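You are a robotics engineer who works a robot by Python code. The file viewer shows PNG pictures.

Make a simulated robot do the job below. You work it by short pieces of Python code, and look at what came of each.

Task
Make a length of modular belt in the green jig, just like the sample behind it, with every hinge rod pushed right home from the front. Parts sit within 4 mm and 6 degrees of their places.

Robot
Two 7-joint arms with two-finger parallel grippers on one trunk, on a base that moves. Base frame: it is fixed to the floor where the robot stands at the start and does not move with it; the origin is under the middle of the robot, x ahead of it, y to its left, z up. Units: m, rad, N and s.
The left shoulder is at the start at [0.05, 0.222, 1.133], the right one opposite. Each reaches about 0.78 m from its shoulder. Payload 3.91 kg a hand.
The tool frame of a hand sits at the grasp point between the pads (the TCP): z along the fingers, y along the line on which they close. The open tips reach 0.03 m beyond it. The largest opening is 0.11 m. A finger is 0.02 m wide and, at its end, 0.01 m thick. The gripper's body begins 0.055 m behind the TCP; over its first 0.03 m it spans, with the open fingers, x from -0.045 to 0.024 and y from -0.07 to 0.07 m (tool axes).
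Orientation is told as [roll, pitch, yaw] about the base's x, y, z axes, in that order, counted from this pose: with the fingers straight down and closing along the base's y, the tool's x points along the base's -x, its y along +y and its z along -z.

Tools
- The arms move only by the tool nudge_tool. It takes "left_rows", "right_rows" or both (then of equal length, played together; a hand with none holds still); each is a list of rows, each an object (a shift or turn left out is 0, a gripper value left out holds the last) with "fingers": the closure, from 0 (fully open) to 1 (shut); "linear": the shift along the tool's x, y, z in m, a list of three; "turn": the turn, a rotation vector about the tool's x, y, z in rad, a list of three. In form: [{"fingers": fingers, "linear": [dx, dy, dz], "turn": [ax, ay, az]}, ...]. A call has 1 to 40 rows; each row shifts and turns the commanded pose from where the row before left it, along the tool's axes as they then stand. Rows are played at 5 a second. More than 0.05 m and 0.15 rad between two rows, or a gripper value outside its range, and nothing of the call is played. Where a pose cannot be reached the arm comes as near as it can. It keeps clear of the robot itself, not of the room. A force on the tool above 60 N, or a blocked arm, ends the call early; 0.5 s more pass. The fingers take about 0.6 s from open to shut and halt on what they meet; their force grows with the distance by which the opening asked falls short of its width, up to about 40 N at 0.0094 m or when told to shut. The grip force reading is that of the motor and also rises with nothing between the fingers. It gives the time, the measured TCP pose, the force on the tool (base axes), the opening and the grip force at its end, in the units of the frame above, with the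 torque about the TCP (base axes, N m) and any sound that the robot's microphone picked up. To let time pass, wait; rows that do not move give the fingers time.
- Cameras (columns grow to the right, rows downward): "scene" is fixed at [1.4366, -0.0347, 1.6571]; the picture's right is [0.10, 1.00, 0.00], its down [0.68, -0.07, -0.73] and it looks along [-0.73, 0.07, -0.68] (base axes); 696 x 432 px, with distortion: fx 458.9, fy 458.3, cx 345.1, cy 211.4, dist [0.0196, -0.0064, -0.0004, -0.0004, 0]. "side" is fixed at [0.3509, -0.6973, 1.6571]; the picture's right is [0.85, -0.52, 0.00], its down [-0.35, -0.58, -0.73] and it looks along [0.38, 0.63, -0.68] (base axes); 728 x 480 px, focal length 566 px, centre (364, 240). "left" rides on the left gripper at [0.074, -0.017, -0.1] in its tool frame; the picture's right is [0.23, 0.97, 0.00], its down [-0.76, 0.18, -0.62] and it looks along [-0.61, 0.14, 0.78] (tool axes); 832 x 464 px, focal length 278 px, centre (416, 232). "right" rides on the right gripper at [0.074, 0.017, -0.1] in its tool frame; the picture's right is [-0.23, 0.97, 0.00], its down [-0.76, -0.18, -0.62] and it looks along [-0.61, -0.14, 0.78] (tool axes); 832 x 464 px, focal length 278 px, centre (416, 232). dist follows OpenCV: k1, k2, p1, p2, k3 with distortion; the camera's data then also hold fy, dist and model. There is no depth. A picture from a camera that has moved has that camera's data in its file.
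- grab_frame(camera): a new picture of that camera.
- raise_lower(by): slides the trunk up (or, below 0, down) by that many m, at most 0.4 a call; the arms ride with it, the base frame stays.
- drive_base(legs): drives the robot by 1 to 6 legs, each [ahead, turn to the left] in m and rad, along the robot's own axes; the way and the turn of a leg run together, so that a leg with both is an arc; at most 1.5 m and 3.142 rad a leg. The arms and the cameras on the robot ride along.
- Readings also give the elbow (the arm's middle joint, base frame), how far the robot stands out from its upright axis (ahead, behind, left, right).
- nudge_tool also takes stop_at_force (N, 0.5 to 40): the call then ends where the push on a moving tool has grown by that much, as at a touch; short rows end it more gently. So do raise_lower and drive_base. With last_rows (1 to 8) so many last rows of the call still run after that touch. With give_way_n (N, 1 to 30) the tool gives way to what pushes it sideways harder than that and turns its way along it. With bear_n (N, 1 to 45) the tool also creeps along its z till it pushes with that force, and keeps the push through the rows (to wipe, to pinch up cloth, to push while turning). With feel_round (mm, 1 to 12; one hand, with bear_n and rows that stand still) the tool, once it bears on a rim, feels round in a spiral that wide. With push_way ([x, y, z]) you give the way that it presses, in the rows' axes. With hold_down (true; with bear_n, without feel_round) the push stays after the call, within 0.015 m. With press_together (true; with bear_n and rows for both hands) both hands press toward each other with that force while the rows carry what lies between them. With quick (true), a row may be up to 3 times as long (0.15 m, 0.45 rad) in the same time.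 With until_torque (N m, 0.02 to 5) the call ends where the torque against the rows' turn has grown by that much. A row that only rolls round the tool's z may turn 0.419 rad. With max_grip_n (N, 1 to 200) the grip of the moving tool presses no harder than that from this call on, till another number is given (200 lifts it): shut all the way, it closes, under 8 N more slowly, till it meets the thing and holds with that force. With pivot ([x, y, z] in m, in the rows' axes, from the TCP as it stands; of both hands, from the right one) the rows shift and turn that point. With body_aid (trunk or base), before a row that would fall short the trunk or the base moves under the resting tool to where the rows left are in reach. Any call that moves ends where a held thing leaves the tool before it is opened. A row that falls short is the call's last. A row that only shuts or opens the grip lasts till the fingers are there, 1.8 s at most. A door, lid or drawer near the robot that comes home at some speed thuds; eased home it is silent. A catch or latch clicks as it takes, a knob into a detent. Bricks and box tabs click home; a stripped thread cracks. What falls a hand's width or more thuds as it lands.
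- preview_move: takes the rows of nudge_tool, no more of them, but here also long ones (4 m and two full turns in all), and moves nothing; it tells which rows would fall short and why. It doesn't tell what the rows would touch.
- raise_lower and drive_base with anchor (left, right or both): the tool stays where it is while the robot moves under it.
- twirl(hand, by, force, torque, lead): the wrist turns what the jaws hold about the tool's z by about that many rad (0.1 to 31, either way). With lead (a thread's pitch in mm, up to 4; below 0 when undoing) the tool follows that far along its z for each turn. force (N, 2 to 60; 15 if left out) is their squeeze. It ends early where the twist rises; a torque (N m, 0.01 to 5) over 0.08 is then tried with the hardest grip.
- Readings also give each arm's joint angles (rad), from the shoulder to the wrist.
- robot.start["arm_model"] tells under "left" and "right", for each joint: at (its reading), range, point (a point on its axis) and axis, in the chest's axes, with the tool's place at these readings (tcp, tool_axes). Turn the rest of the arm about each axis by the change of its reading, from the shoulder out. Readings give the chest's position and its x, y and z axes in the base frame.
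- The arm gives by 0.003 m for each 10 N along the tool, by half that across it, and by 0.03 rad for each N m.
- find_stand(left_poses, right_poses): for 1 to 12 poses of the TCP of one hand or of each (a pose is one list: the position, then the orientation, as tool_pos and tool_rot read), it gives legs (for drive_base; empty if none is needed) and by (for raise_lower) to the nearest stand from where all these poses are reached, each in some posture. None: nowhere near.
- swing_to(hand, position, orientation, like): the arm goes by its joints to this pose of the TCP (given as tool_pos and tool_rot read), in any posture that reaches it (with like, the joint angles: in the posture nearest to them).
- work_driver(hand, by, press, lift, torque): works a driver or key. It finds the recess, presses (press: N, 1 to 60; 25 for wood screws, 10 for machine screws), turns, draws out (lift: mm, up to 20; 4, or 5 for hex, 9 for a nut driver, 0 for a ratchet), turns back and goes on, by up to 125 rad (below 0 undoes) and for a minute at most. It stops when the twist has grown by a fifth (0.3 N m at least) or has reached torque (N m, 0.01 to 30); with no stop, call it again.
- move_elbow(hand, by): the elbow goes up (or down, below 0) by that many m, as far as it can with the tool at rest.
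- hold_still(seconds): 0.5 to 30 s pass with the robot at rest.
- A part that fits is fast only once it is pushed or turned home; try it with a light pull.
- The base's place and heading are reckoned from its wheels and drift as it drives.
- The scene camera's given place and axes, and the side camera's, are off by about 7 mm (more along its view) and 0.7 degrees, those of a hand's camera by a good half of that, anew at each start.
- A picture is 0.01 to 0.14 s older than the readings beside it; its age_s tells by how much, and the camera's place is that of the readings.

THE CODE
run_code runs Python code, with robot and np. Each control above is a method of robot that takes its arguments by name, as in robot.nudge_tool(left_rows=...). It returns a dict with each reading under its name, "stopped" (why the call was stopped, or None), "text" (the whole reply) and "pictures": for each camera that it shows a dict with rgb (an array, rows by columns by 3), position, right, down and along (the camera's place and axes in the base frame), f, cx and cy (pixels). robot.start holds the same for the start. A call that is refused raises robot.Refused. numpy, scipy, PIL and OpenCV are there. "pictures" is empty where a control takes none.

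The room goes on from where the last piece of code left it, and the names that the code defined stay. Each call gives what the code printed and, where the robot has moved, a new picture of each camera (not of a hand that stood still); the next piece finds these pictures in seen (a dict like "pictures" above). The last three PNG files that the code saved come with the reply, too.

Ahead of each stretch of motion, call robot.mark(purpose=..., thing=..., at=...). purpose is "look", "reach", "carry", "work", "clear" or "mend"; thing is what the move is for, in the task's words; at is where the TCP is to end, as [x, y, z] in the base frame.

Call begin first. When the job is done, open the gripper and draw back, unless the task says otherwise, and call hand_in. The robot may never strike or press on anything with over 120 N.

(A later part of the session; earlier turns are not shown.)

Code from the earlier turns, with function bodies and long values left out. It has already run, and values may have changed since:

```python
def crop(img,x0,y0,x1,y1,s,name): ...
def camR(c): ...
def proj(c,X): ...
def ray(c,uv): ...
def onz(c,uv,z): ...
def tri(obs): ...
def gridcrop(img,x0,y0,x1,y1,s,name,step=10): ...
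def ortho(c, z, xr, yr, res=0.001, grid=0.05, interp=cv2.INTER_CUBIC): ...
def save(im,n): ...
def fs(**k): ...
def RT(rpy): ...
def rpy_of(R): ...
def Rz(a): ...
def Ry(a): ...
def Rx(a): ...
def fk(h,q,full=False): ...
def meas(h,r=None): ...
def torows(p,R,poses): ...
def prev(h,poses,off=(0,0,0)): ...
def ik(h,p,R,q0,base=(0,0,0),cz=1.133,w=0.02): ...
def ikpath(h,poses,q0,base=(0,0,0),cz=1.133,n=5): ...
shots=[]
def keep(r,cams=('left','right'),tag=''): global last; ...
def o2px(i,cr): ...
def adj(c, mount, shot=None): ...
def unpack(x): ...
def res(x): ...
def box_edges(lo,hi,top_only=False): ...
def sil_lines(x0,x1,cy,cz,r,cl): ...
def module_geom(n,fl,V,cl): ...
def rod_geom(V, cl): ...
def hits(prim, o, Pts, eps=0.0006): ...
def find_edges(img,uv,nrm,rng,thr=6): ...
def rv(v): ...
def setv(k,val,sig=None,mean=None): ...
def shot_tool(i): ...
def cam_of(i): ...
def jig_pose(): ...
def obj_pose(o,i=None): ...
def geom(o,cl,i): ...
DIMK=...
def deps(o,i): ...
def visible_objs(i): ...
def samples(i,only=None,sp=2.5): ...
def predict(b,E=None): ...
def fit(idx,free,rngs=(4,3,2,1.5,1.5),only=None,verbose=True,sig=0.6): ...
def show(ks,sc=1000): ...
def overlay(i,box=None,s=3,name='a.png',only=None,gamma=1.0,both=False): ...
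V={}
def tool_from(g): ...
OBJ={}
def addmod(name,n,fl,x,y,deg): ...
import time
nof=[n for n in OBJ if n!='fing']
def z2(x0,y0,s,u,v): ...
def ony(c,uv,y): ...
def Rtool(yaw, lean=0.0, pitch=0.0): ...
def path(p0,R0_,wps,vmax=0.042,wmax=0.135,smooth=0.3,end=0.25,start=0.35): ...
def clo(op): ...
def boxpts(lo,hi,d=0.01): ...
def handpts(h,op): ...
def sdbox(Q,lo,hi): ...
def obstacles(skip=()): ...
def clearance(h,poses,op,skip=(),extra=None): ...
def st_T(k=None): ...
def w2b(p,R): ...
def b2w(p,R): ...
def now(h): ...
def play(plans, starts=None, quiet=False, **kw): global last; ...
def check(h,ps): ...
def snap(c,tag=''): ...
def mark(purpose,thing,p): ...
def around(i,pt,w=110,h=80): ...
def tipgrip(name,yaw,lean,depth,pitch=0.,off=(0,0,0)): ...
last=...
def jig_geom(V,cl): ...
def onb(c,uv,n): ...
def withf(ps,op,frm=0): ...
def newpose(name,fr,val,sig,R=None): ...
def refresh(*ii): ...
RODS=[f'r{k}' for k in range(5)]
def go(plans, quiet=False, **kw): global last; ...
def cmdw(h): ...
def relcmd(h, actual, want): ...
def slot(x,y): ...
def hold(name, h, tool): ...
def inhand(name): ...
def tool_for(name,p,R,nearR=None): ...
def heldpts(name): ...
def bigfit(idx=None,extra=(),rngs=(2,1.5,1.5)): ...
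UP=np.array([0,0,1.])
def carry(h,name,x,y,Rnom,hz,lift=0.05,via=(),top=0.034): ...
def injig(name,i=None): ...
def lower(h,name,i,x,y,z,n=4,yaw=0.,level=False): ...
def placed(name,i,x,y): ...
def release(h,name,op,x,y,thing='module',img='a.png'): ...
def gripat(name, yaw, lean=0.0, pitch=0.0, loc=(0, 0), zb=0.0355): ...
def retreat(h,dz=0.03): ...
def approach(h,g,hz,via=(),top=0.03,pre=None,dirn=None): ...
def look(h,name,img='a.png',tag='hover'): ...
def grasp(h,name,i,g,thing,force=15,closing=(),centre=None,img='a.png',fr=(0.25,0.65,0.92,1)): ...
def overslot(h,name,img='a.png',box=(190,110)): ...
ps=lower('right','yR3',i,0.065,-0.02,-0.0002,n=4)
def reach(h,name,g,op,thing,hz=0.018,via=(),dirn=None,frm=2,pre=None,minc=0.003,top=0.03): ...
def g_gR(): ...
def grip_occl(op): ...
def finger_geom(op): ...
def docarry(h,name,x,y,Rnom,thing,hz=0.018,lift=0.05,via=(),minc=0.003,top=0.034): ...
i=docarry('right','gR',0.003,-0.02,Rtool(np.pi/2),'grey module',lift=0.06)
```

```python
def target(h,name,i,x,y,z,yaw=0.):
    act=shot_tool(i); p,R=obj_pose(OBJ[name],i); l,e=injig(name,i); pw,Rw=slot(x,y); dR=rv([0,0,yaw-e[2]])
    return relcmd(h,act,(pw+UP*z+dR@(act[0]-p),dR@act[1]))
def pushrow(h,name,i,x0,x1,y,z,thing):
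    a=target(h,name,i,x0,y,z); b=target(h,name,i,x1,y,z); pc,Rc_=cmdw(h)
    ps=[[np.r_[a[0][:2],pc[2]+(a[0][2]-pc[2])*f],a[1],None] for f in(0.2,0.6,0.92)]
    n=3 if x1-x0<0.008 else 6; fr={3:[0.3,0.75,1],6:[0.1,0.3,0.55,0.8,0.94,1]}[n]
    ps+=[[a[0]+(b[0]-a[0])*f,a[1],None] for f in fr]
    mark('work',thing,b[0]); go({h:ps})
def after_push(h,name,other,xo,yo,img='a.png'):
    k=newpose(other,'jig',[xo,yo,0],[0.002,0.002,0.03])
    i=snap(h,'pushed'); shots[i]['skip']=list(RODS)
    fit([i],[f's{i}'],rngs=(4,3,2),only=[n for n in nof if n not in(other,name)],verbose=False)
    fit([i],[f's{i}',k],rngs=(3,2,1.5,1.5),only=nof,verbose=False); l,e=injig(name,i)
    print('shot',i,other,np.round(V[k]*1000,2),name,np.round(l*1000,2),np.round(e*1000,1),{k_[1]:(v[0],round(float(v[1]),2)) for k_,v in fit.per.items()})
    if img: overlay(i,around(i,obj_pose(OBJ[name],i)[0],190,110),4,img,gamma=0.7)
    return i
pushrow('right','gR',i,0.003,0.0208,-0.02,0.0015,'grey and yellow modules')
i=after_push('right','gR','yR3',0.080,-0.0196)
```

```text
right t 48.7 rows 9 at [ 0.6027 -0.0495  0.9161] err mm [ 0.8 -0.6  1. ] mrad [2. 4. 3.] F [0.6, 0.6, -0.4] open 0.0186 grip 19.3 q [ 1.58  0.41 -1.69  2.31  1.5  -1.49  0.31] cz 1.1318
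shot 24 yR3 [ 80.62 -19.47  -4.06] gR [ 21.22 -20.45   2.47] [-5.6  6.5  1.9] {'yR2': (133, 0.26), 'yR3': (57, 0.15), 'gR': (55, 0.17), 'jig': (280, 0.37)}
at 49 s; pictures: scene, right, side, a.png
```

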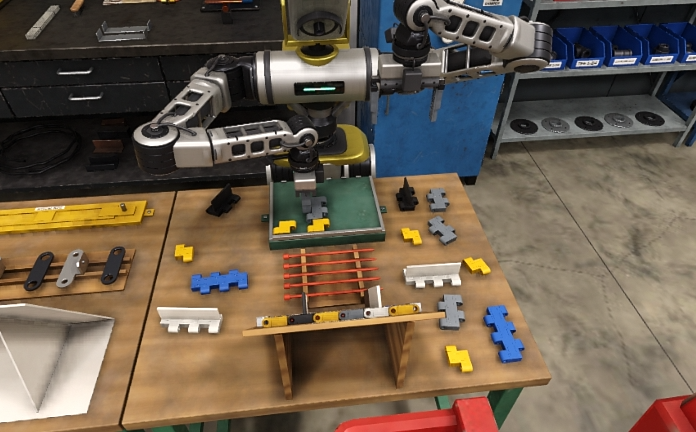

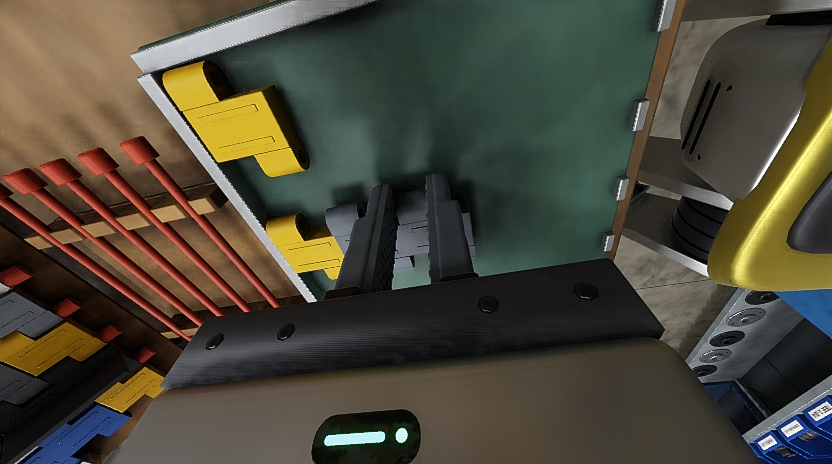

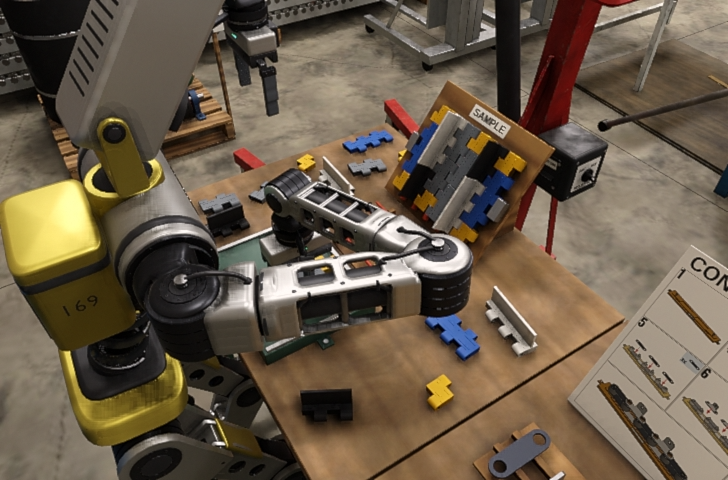

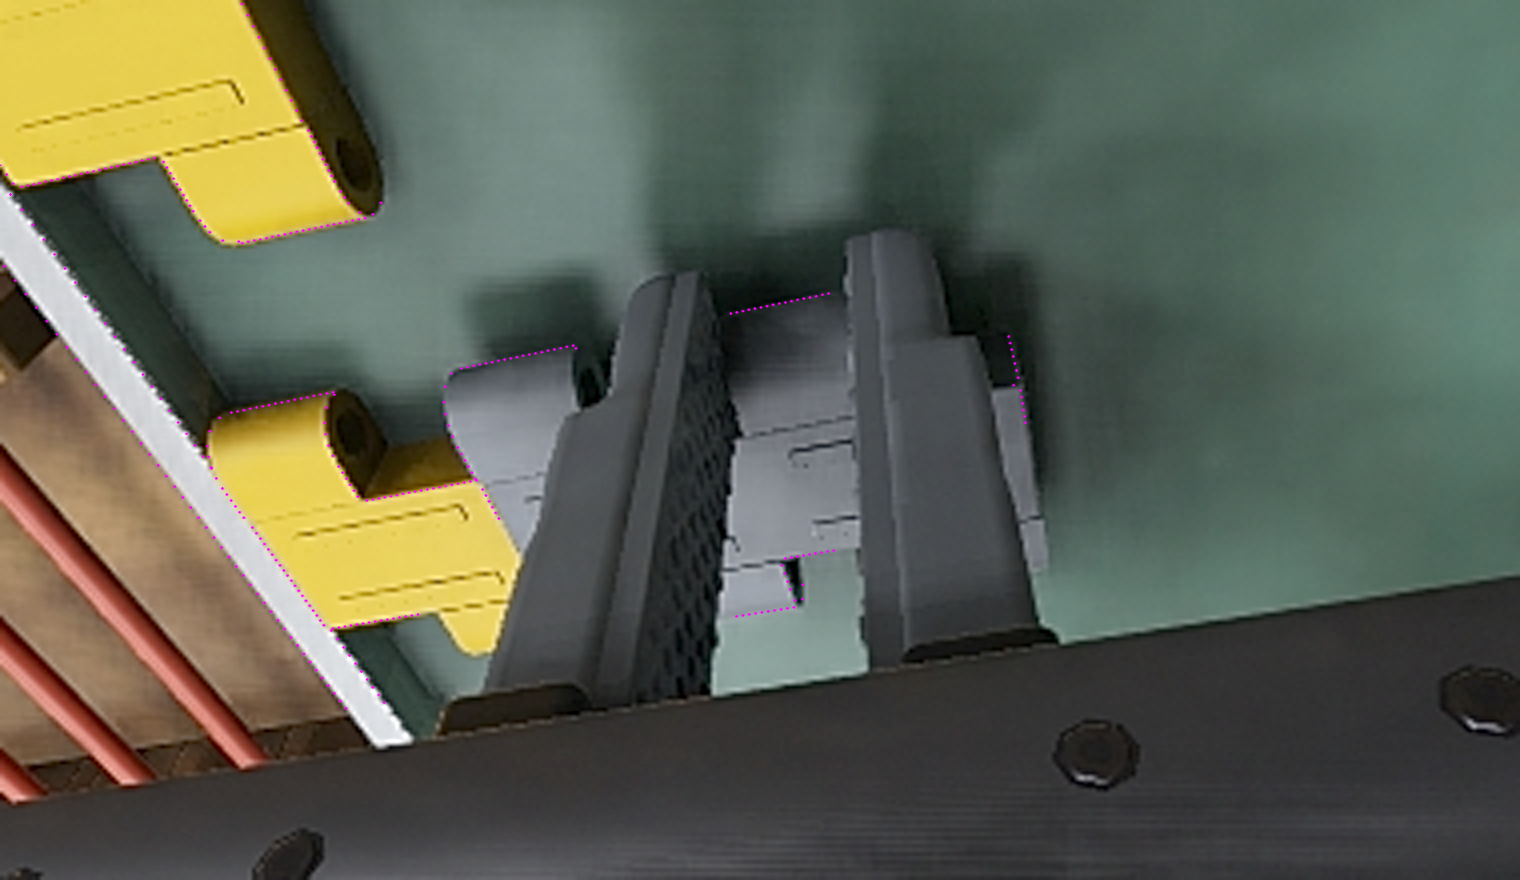

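```python
t0=time.time(); bigfit(); print(time.time()-t0)
show(['jig','zt','m_right','pp']+DIMK['mod']+DIMK['jig']+[OBJ[n]['key'] for n in('yR2','yR3','gR')]); print(np.array(injig('gR',24))*1000)
print({k[1]:(v[0],round(float(v[1]),2)) for k,v in fit.per.items() if k[0]==24})
overlay(24,(560,0,700,270),4,'a.png',gamma=0.7,both=True)
overlay(24,(120,0,400,170),5,'b.png',gamma=0.7)
```

```text
n 15346 median |r| 0.16 px
30.28634285926819
jig [590.66  -4.98 878.27  18.05] +- [0.48 0.44 0.55 1.09]
zt [848.52] +- [0.55]
m_right [-4.53 -5.39 -2.09  3.39 -2.79 -3.83] +- [0.65 0.69 0.67 0.18 0.38 0.49]
pp [-476.46 -424.  ] +- [136.38 177.1 ]
T [13.45] +- [0.1]
b [12.25] +- [0.02]
ge [0.68] +- [0.03]
gk [0.44] +- [0.02]
gke [0.42] +- [0.04]
hp [20.18] +- [0.05]
ft [4.74] +- [0.05]
fh [48.35] +- [0.12]
fe [0.98] +- [0.06]
jw [128.26] +- [0.08]
jl [101.] +- [0.05]
jt [7.47] +- [0.03]
jh [6.26] +- [0.16]
th [4.44] +- [0.13]
tw [13.43] +- [0.12]
tt [4.85] +- [0.07]
jf [100.35] +- [0.27]
ph [30.] +- [5.]
pf [104.91] +- [0.2]
jh2 [11.22] +- [0.19]
lf [100.23] +- [0.19]
yR2_3 [ 78.48 -99.67 -26.86] +- [0.13 0.09 1.92]
yR3_3 [ 80.34 -19.83  -3.31] +- [0.26 0.2  9.87]
gR_1 [-24.36 -10.19  35.75  -4.78   7.87   3.  ] +- [ 0.39  0.19  0.57  8.88 11.16  6.68]
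[[ 21.2884 -20.5643   2.1646]
 [ -8.8633   5.1452   1.3843]]
{'yR2': (135, 0.14), 'yR3': (57, 0.15), 'gR': (55, 0.14), 'jig': (280, 0.29)}
at 49 s; pictures: a.png, b.png
```

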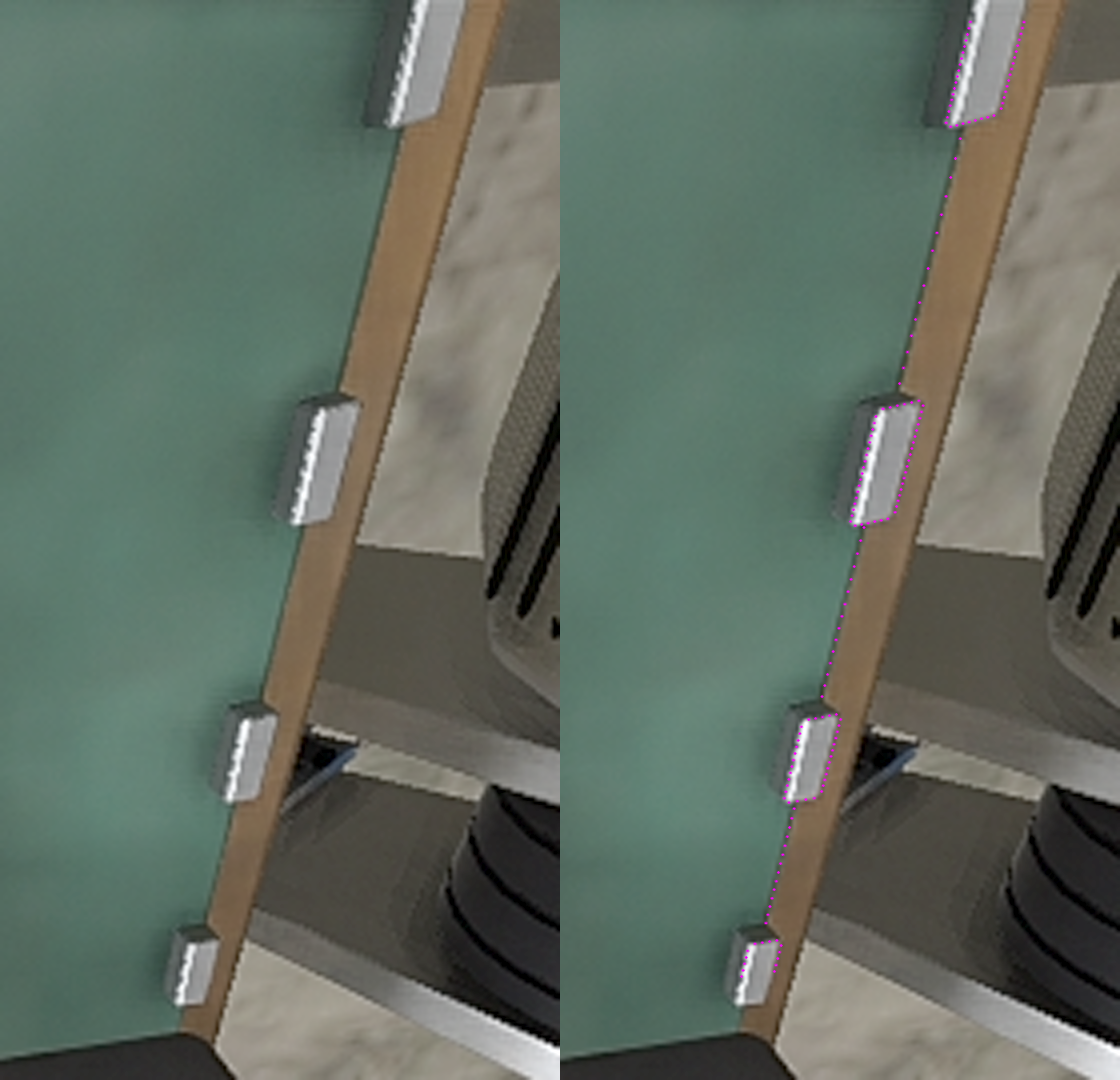

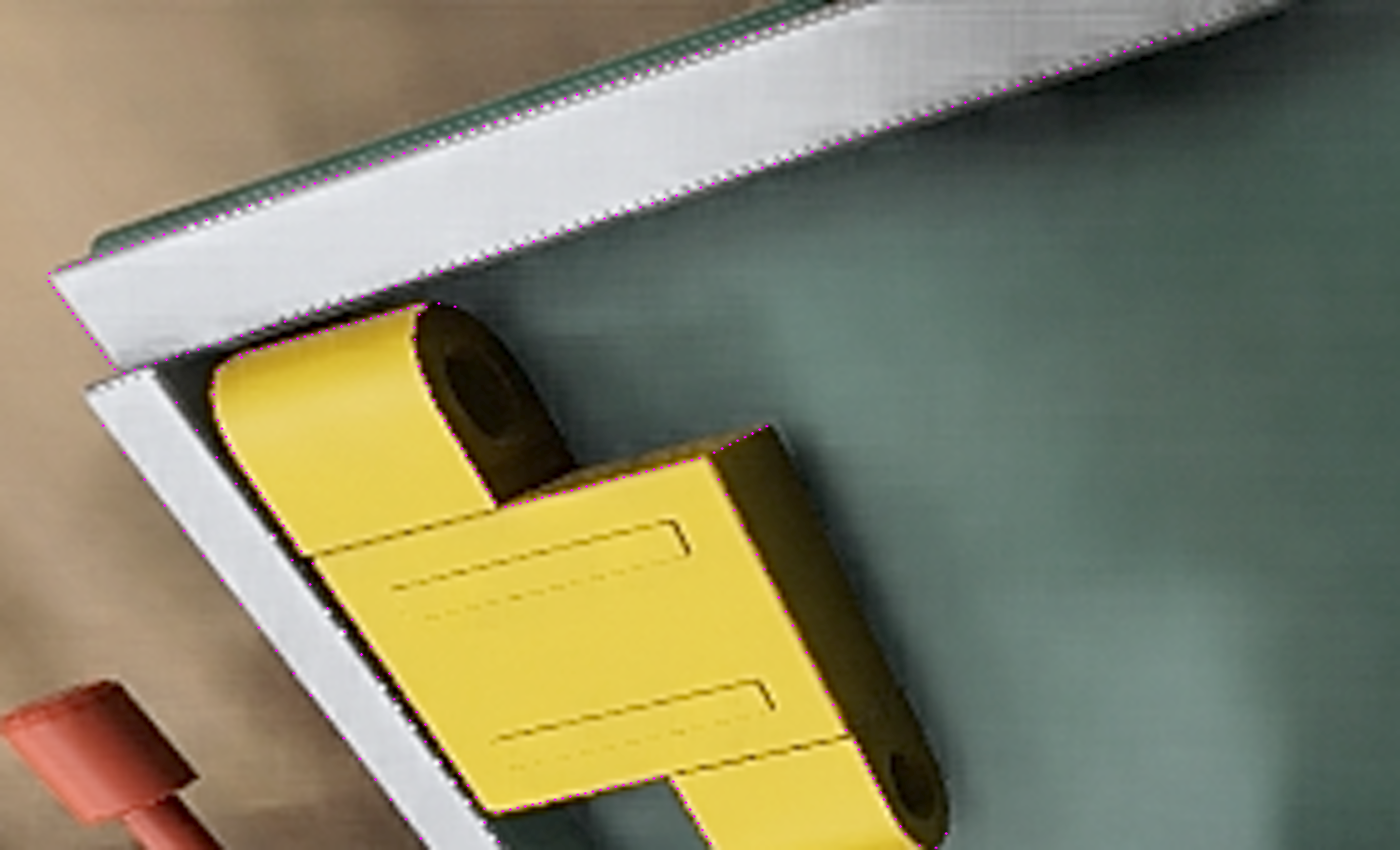

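```python
X0=0.0004
def setdown(h,name,i,x,y,z=-0.0003,n=3):
    go({h:lower(h,name,i,x,y,z,n=n)})
    j=snap(h,'set '+name); shots[j]['skip']=list(RODS); k=OBJ[name]['key']
    fit([j],[f's{j}'],rngs=(3,2,1.5,1.5),only=nof,verbose=False); l,e=injig(name,j)
    print('shot',j,'set at',np.round(l*1000,2),np.round(e*1000,1),{k_[1]:(v[0],round(float(v[1]),2)) for k_,v in fit.per.items()}); return j
j=setdown('right','gR',24,0.02+X0,-0.02)
l,e=injig('gR',j)
if abs(l[0]-0.02-X0)<0.0004 and l[2]<0.0012: i=release('right','gR',0.026,0.02+X0,-0.02,'grey module')
```

```text
right t 49.5 rows 3 at [ 0.6005 -0.0484  0.9156] err mm [-0.5 -0.   3. ] mrad [2. 4. 7.] F [0.4, -0.7, 1.1] open 0.0186 grip 19.1 q [ 1.58  0.4  -1.69  2.31  1.49 -1.48  0.32] cz 1.1318
shot 25 set at [ 19.8  -19.42   0.24] [-8.5  5.   2.1] {'yR2': (136, 0.17), 'yR3': (63, 0.15), 'gR': (54, 0.16), 'jig': (274, 0.27)}
at 50 s; pictures: scene, side
```

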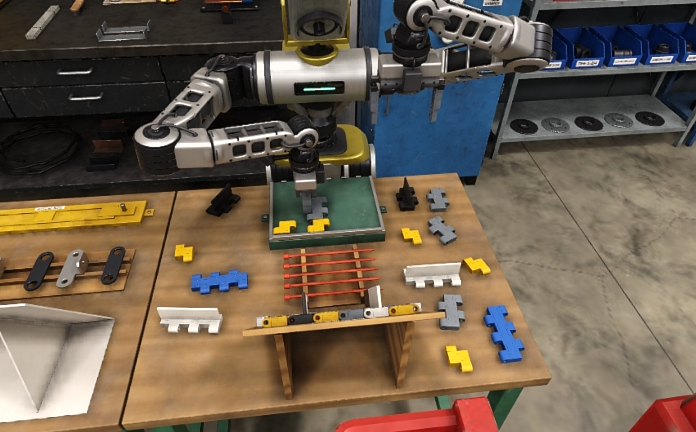

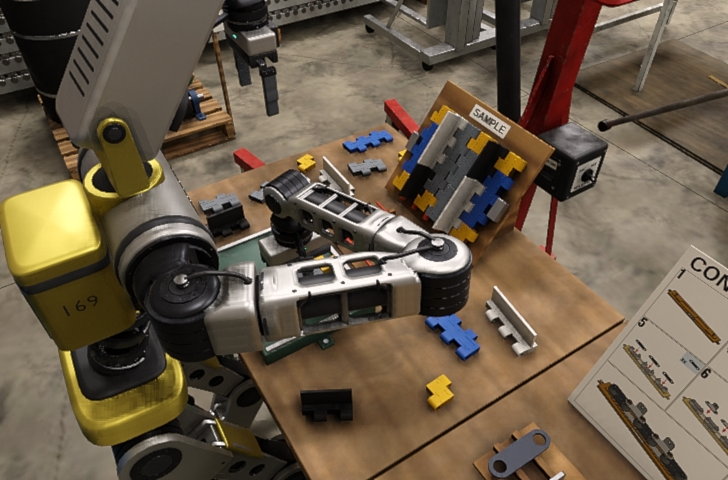

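```python
def trim(h,name,dx,dy,dz=0.,dyaw=0.):
    pc,Rc_=cmdw(h); Rj=jig_pose()[1]
    go({h:[[pc+Rj@np.array([dx,dy,dz]),rv([0,0,dyaw])@Rc_,None]]})
    j=snap(h,'trim '+name); shots[j]['skip']=list(RODS)
    fit([j],[f's{j}'],rngs=(3,2,1.5,1.5),only=nof,verbose=False); l,e=injig(name,j)
    print('shot',j,'now at',np.round(l*1000,2),np.round(e*1000,1)); return j
j=trim('right','gR',0.0004,-0.0003)
```

```text
right t 49.9 rows 1 at [ 0.6005 -0.0489  0.9154] err mm [-0.9 -0.3  2.8] mrad [7. 2. 5.] F [0.0, 1.3, 3.5] open 0.0186 grip 19.1 q [ 1.58  0.41 -1.69  2.32  1.49 -1.48  0.32] cz 1.1318
shot 26 now at [ 19.76 -19.78   0.03] [-3.7  6.   0.8]
at 50 s; pictures: scene, side
```

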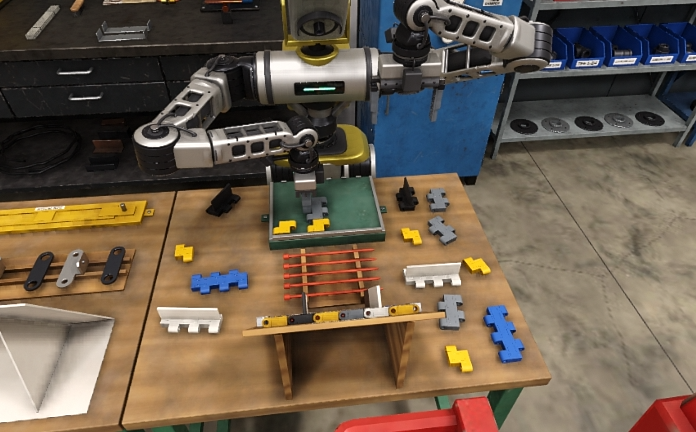

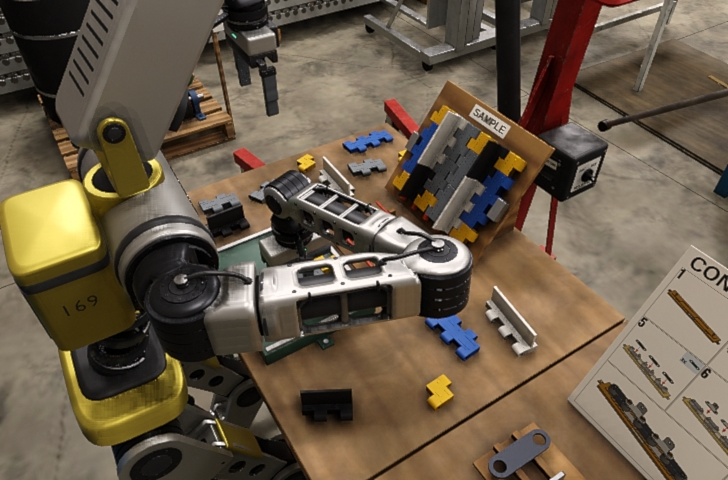

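```python
j=trim('right','gR',0.0001,0.0,0.0012)
```

```text
right t 50.6 rows 1 at [ 0.6019 -0.0497  0.9148] err mm [ 0.4 -1.1  1. ] mrad [4. 4. 5.] F [-0.4, 0.7, 0.6] open 0.0186 grip 19.1 q [ 1.58  0.41 -1.69  2.31  1.49 -1.48  0.32] cz 1.1318
shot 27 now at [ 20.42 -20.06   0.14] [-7.3  6.5  1.8]
at 51 s; pictures: scene, side
```

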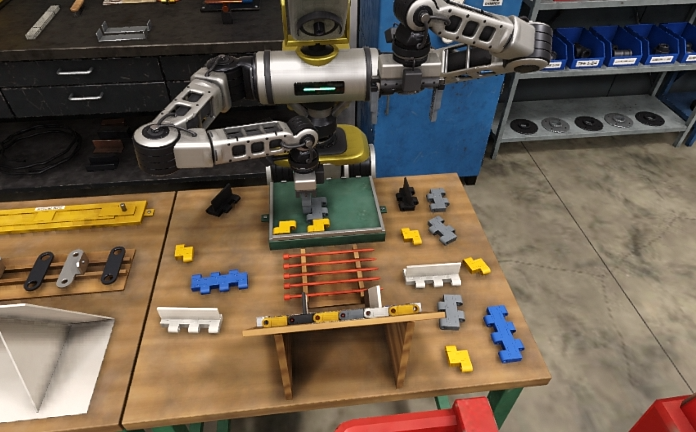

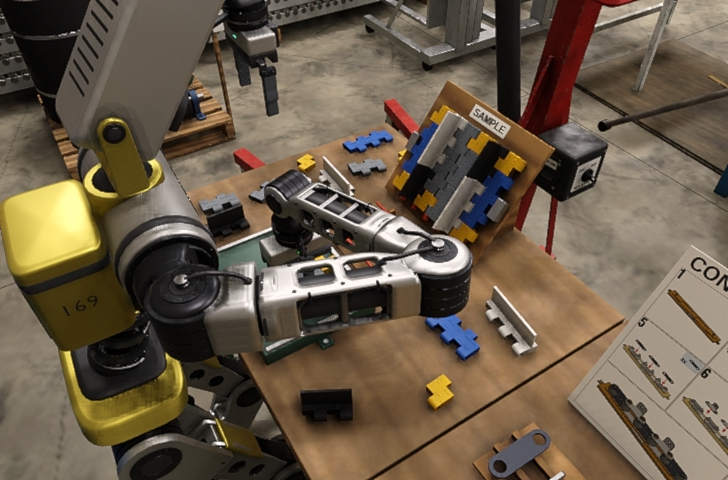

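```python
i=release('right','gR',0.026,0.02+X0,-0.02,'grey module',img='b.png')
def g_bR(): return gripat('bR',V['bR_0'][2]-np.pi/2,loc=(0.01,-0.025),zb=0.0355)
i=reach('right','bR',g_bR(),0.028,'blue module',pre=retreat('right',0.035))
```

```text
right t 51.1 rows 1 at [ 0.6019 -0.0498  0.9148] err mm [ 0.4 -1.2  1. ] mrad [4. 2. 5.] F [0.5, -0.1, 0.1] open 0.0257 grip 0.0 q [ 1.58  0.41 -1.69  2.31  1.49 -1.48  0.32] cz 1.1318
gR lies at [ 20.4  -20.1   -2.51] fit (67, np.float64(0.1590490639209805))
17 way [('fingers', 0.0102, 'bR', 14), ('body', 0.0614, 'wR', 14)] at grip [('fingers', 0.0018, 'bR', 0), ('body', 0.0447, 'wR', 0)] every row is in reach
right t 55.0 rows 17 at [ 0.818  -0.2354  0.9029] err mm [ 0.8 -0.8  0.9] mrad [-1. -0. -1.] F [0.1, 0.1, 0.0] open 0.0286 grip 0.1 q [ 1.53  0.83 -1.66  1.66  1.53 -1.46  0.74] cz 1.1384
shot 29 corr [ 0.6 -0.6 -0.6 -0.3  0.8 -0. ] bR moved [ 0.1   0.04 -0.95] fit (294, np.float64(0.15239770710482908))
at 55 s; pictures: scene, right, side, b.png, a.png
```

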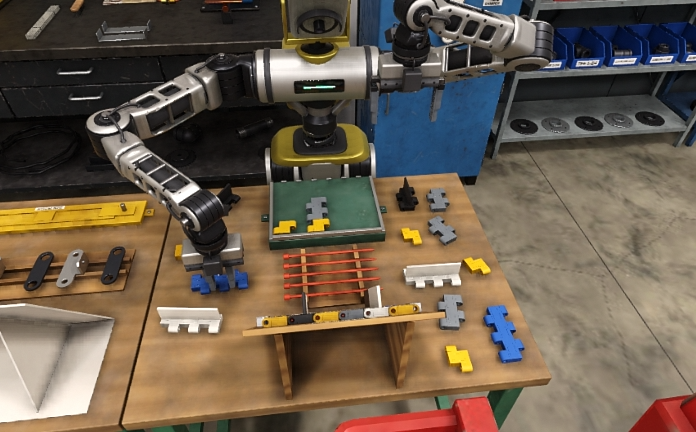

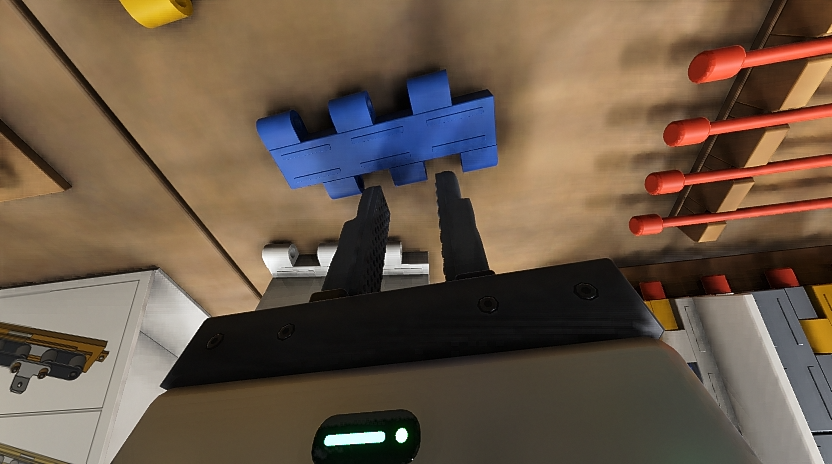

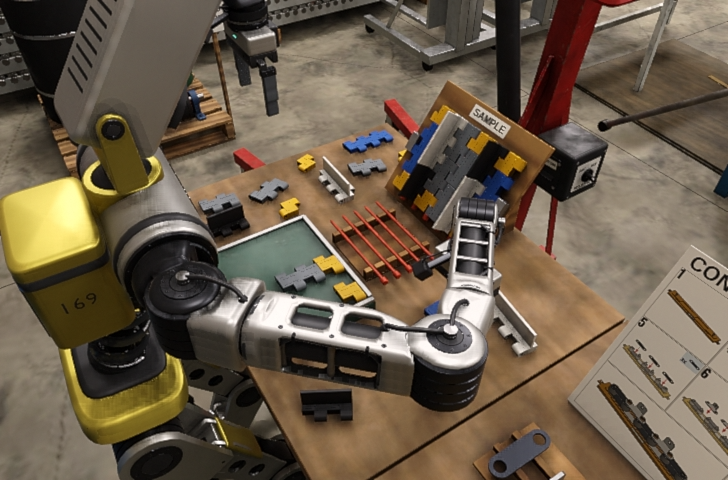

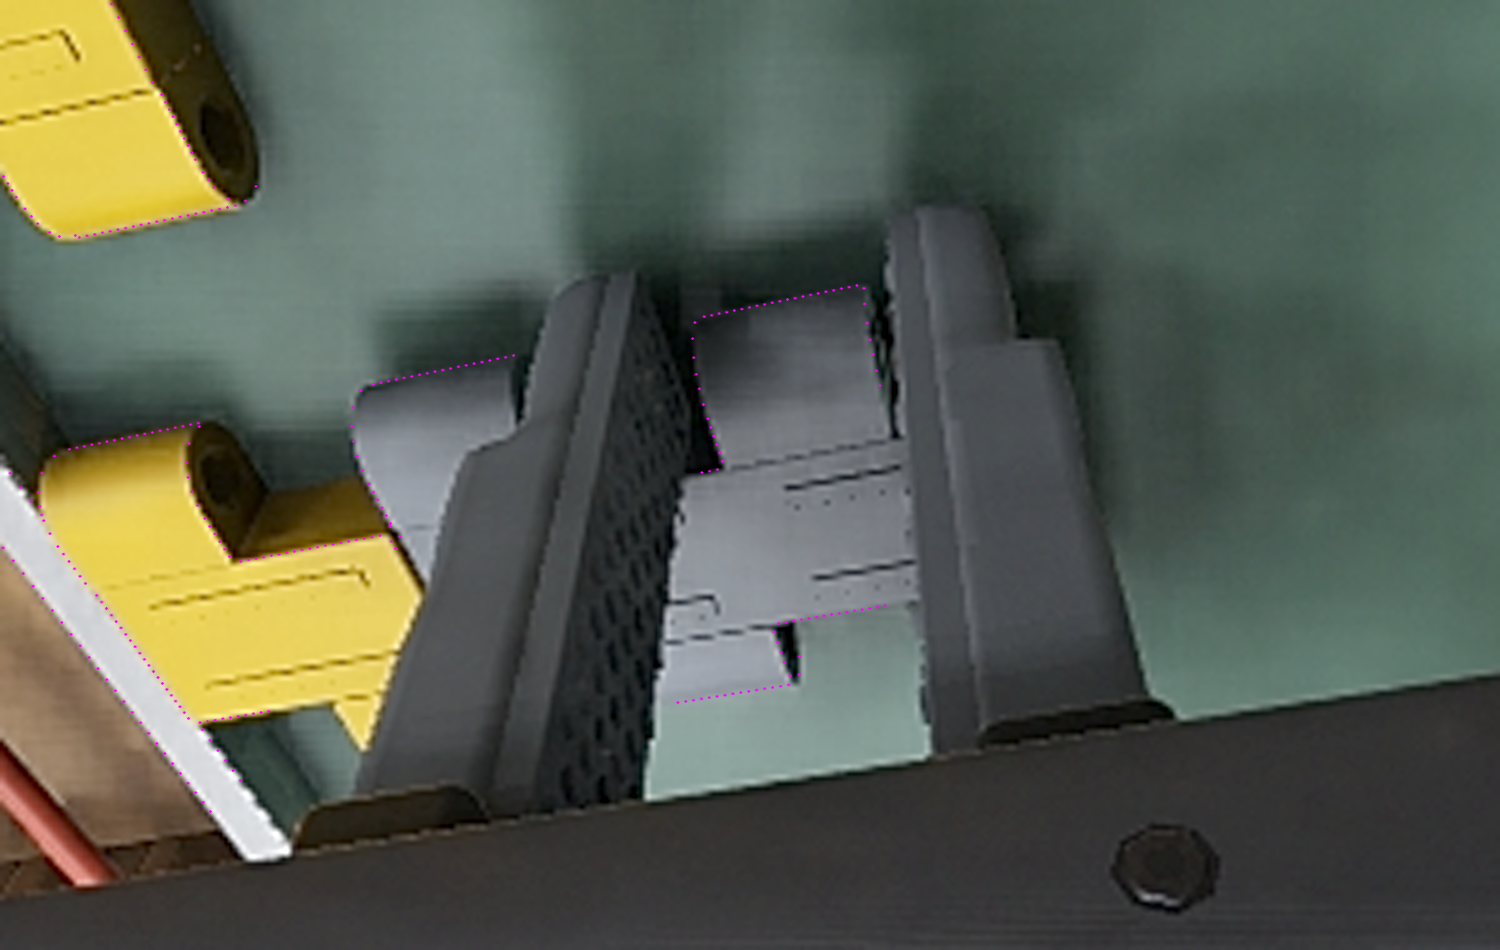

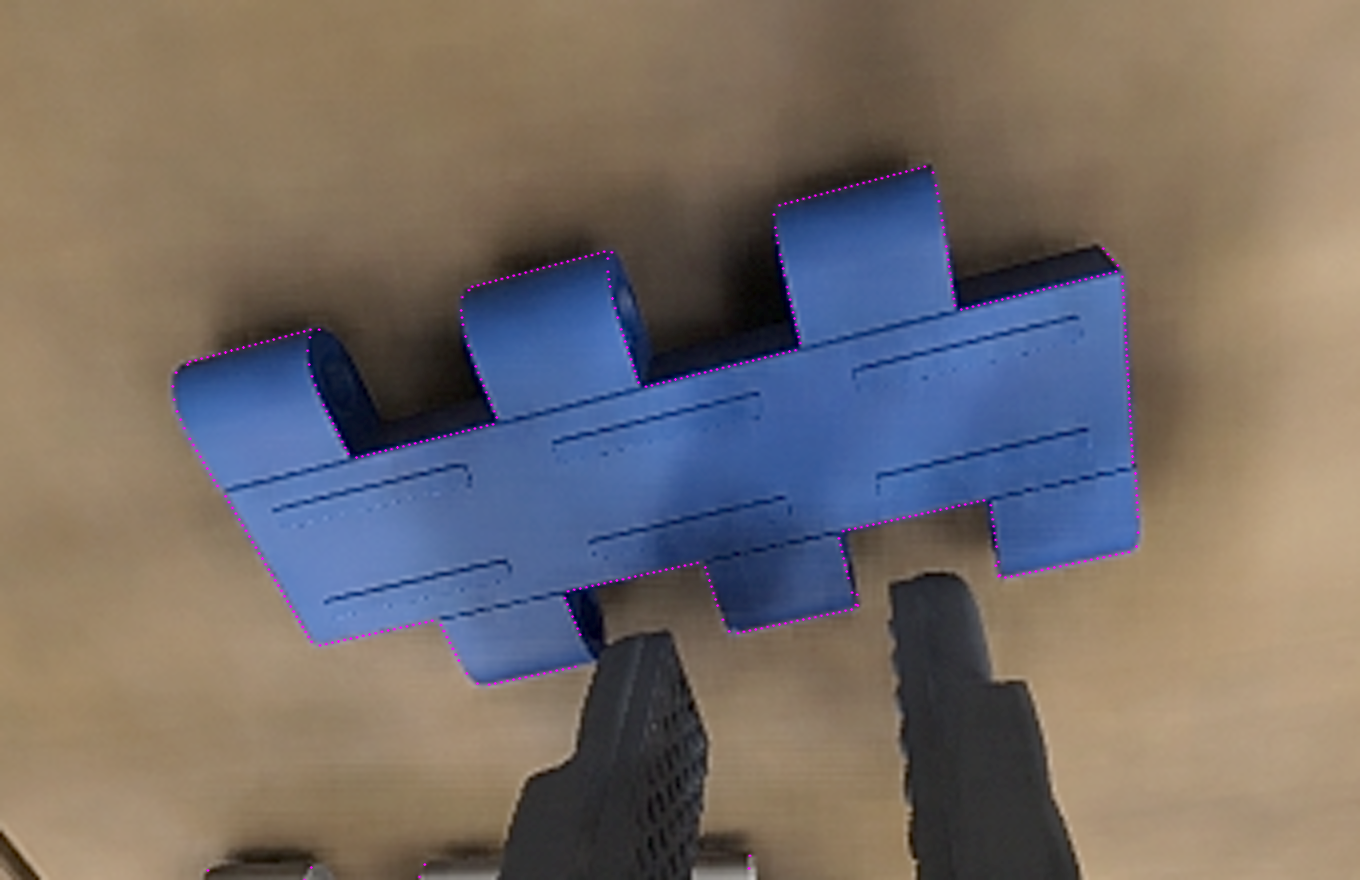

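```python
j=grasp('right','bR',i,g_bR(),'blue module',force=25,centre=(0.01,-0.02),img='b.png')
assert 0.016<last['right_opening']<0.021
i=docarry('right','bR',-0.004,-0.1,Rtool(np.pi/2),'blue module',lift=0.06)
```

```text
go 19.1 side [-0.3 -0.5  0. ]
right t 56.7 rows 5 at [ 0.8194 -0.2342  0.8825] err mm [ 2.5  1.  -0.4] mrad [-2. -1. -1.] F [0.8, -0.7, -0.5] open 0.0182 grip 24.7 q [ 1.49  0.82 -1.67  1.64  1.51 -1.42  0.74] cz 1.1384
actual-want [ 1.7 -0.2 -1. ] [-1. -0.  0.]
in hand [ 27.4 -10.1  34.6   9.9  -0.2  -2.6] was [ 27.3 -10.   34.5] {(30, 'bR'): (318, np.float64(0.14884552359577646))}
18 [('fingers', 0.0179, 'gR', 16), ('body', 0.0731, 'wR', 0), ('held', 0.0057, 'yR2', 16)] every row is in reach
right t 60.6 rows 18 at [ 0.5789 -0.0795  0.9325] err mm [ 1.2 -1.3  1.3] mrad [4. 0. 1.] F [-0.1, 0.4, -0.7] open 0.0182 grip 24.4 q [ 1.57  0.53 -1.64  2.46  1.52 -1.52  0.33] cz 1.1349
shot 31 corr [-0.1  0.8 -0.9 -0.2 -0.2 -0.5] slip [ 0.   0.  -0.  -6.5 -2.4  0.1] 
  in jig [  -2.96 -100.8    17.5 ] [-9.8 -3.1  1.1] {'yR2': (87, 0.14), 'yR3': (42, 0.21), 'gR': (26, 0.19), 'bR': (321, 0.16), 'jig': (317, 0.19)}
at 61 s; pictures: scene, right, side, b.png, a.png
```

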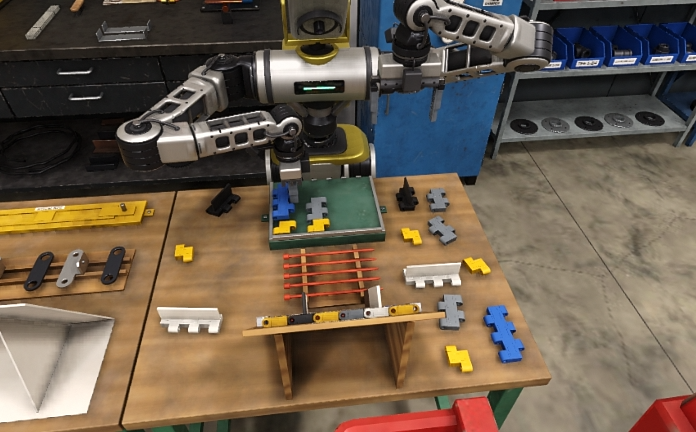

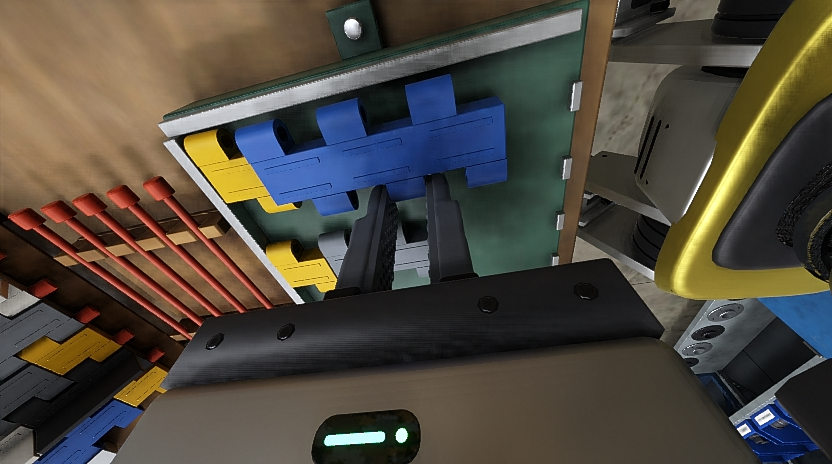

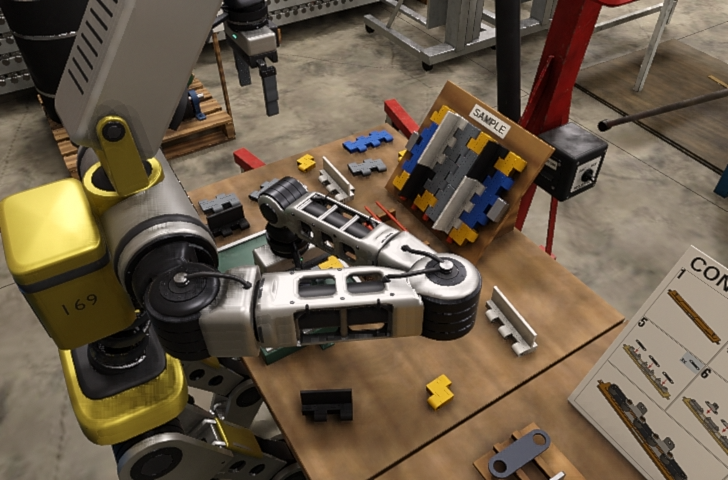

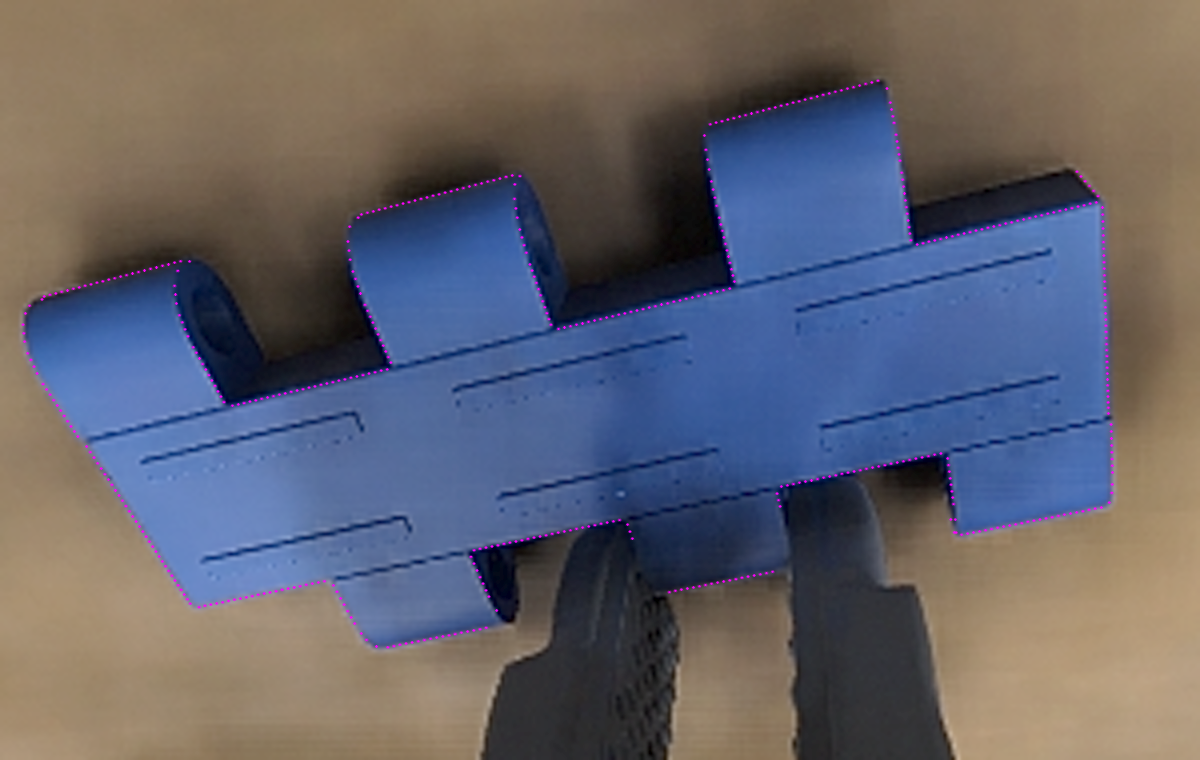

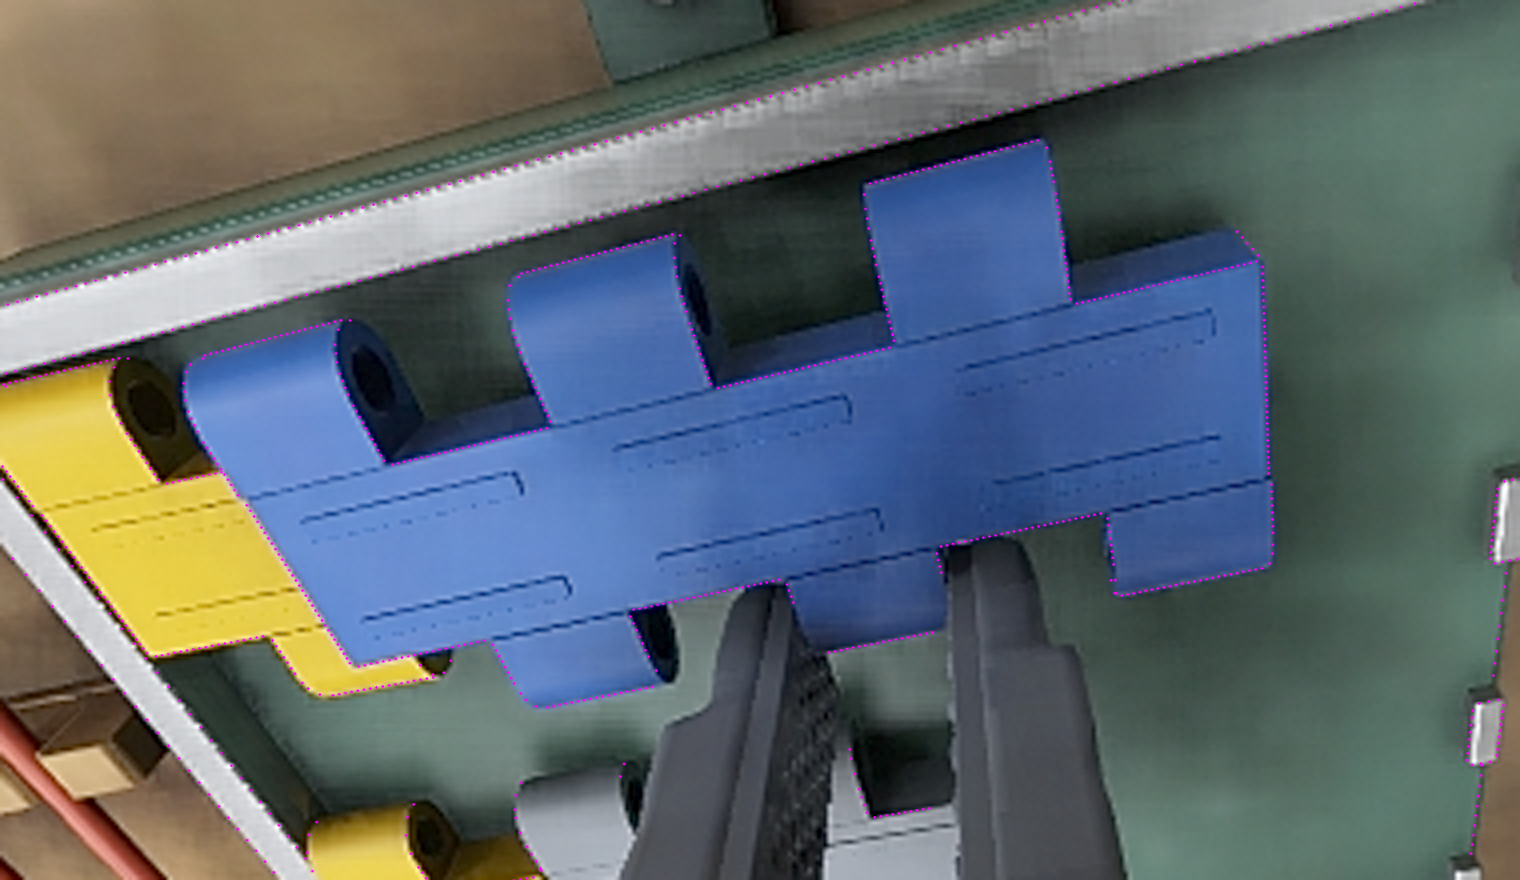

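```python
pushrow('right','bR',i,-0.0035,0.0009,-0.1,0.0018,'blue and yellow modules')
i=after_push('right','bR','yR2',0.080,-0.0997)
```

```text
right t 62.4 rows 6 at [ 0.582  -0.0775  0.9156] err mm [ 0.4 -0.2  0.1] mrad [4. 2. 2.] F [0.6, 0.1, -0.7] open 0.0182 grip 24.9 q [ 1.56  0.52 -1.71  2.44  1.45 -1.48  0.33] cz 1.1378
shot 32 yR2 [ 80.07 -99.42  -0.16] bR [ -0.05 -98.94   2.44] [-9.2 -5.1  2.1] {'yR2': (122, 0.19), 'yR3': (30, 0.17), 'gR': (18, 0.19), 'bR': (320, 0.16), 'jig': (330, 0.18)}
at 62 s; pictures: scene, right, side, a.png
```

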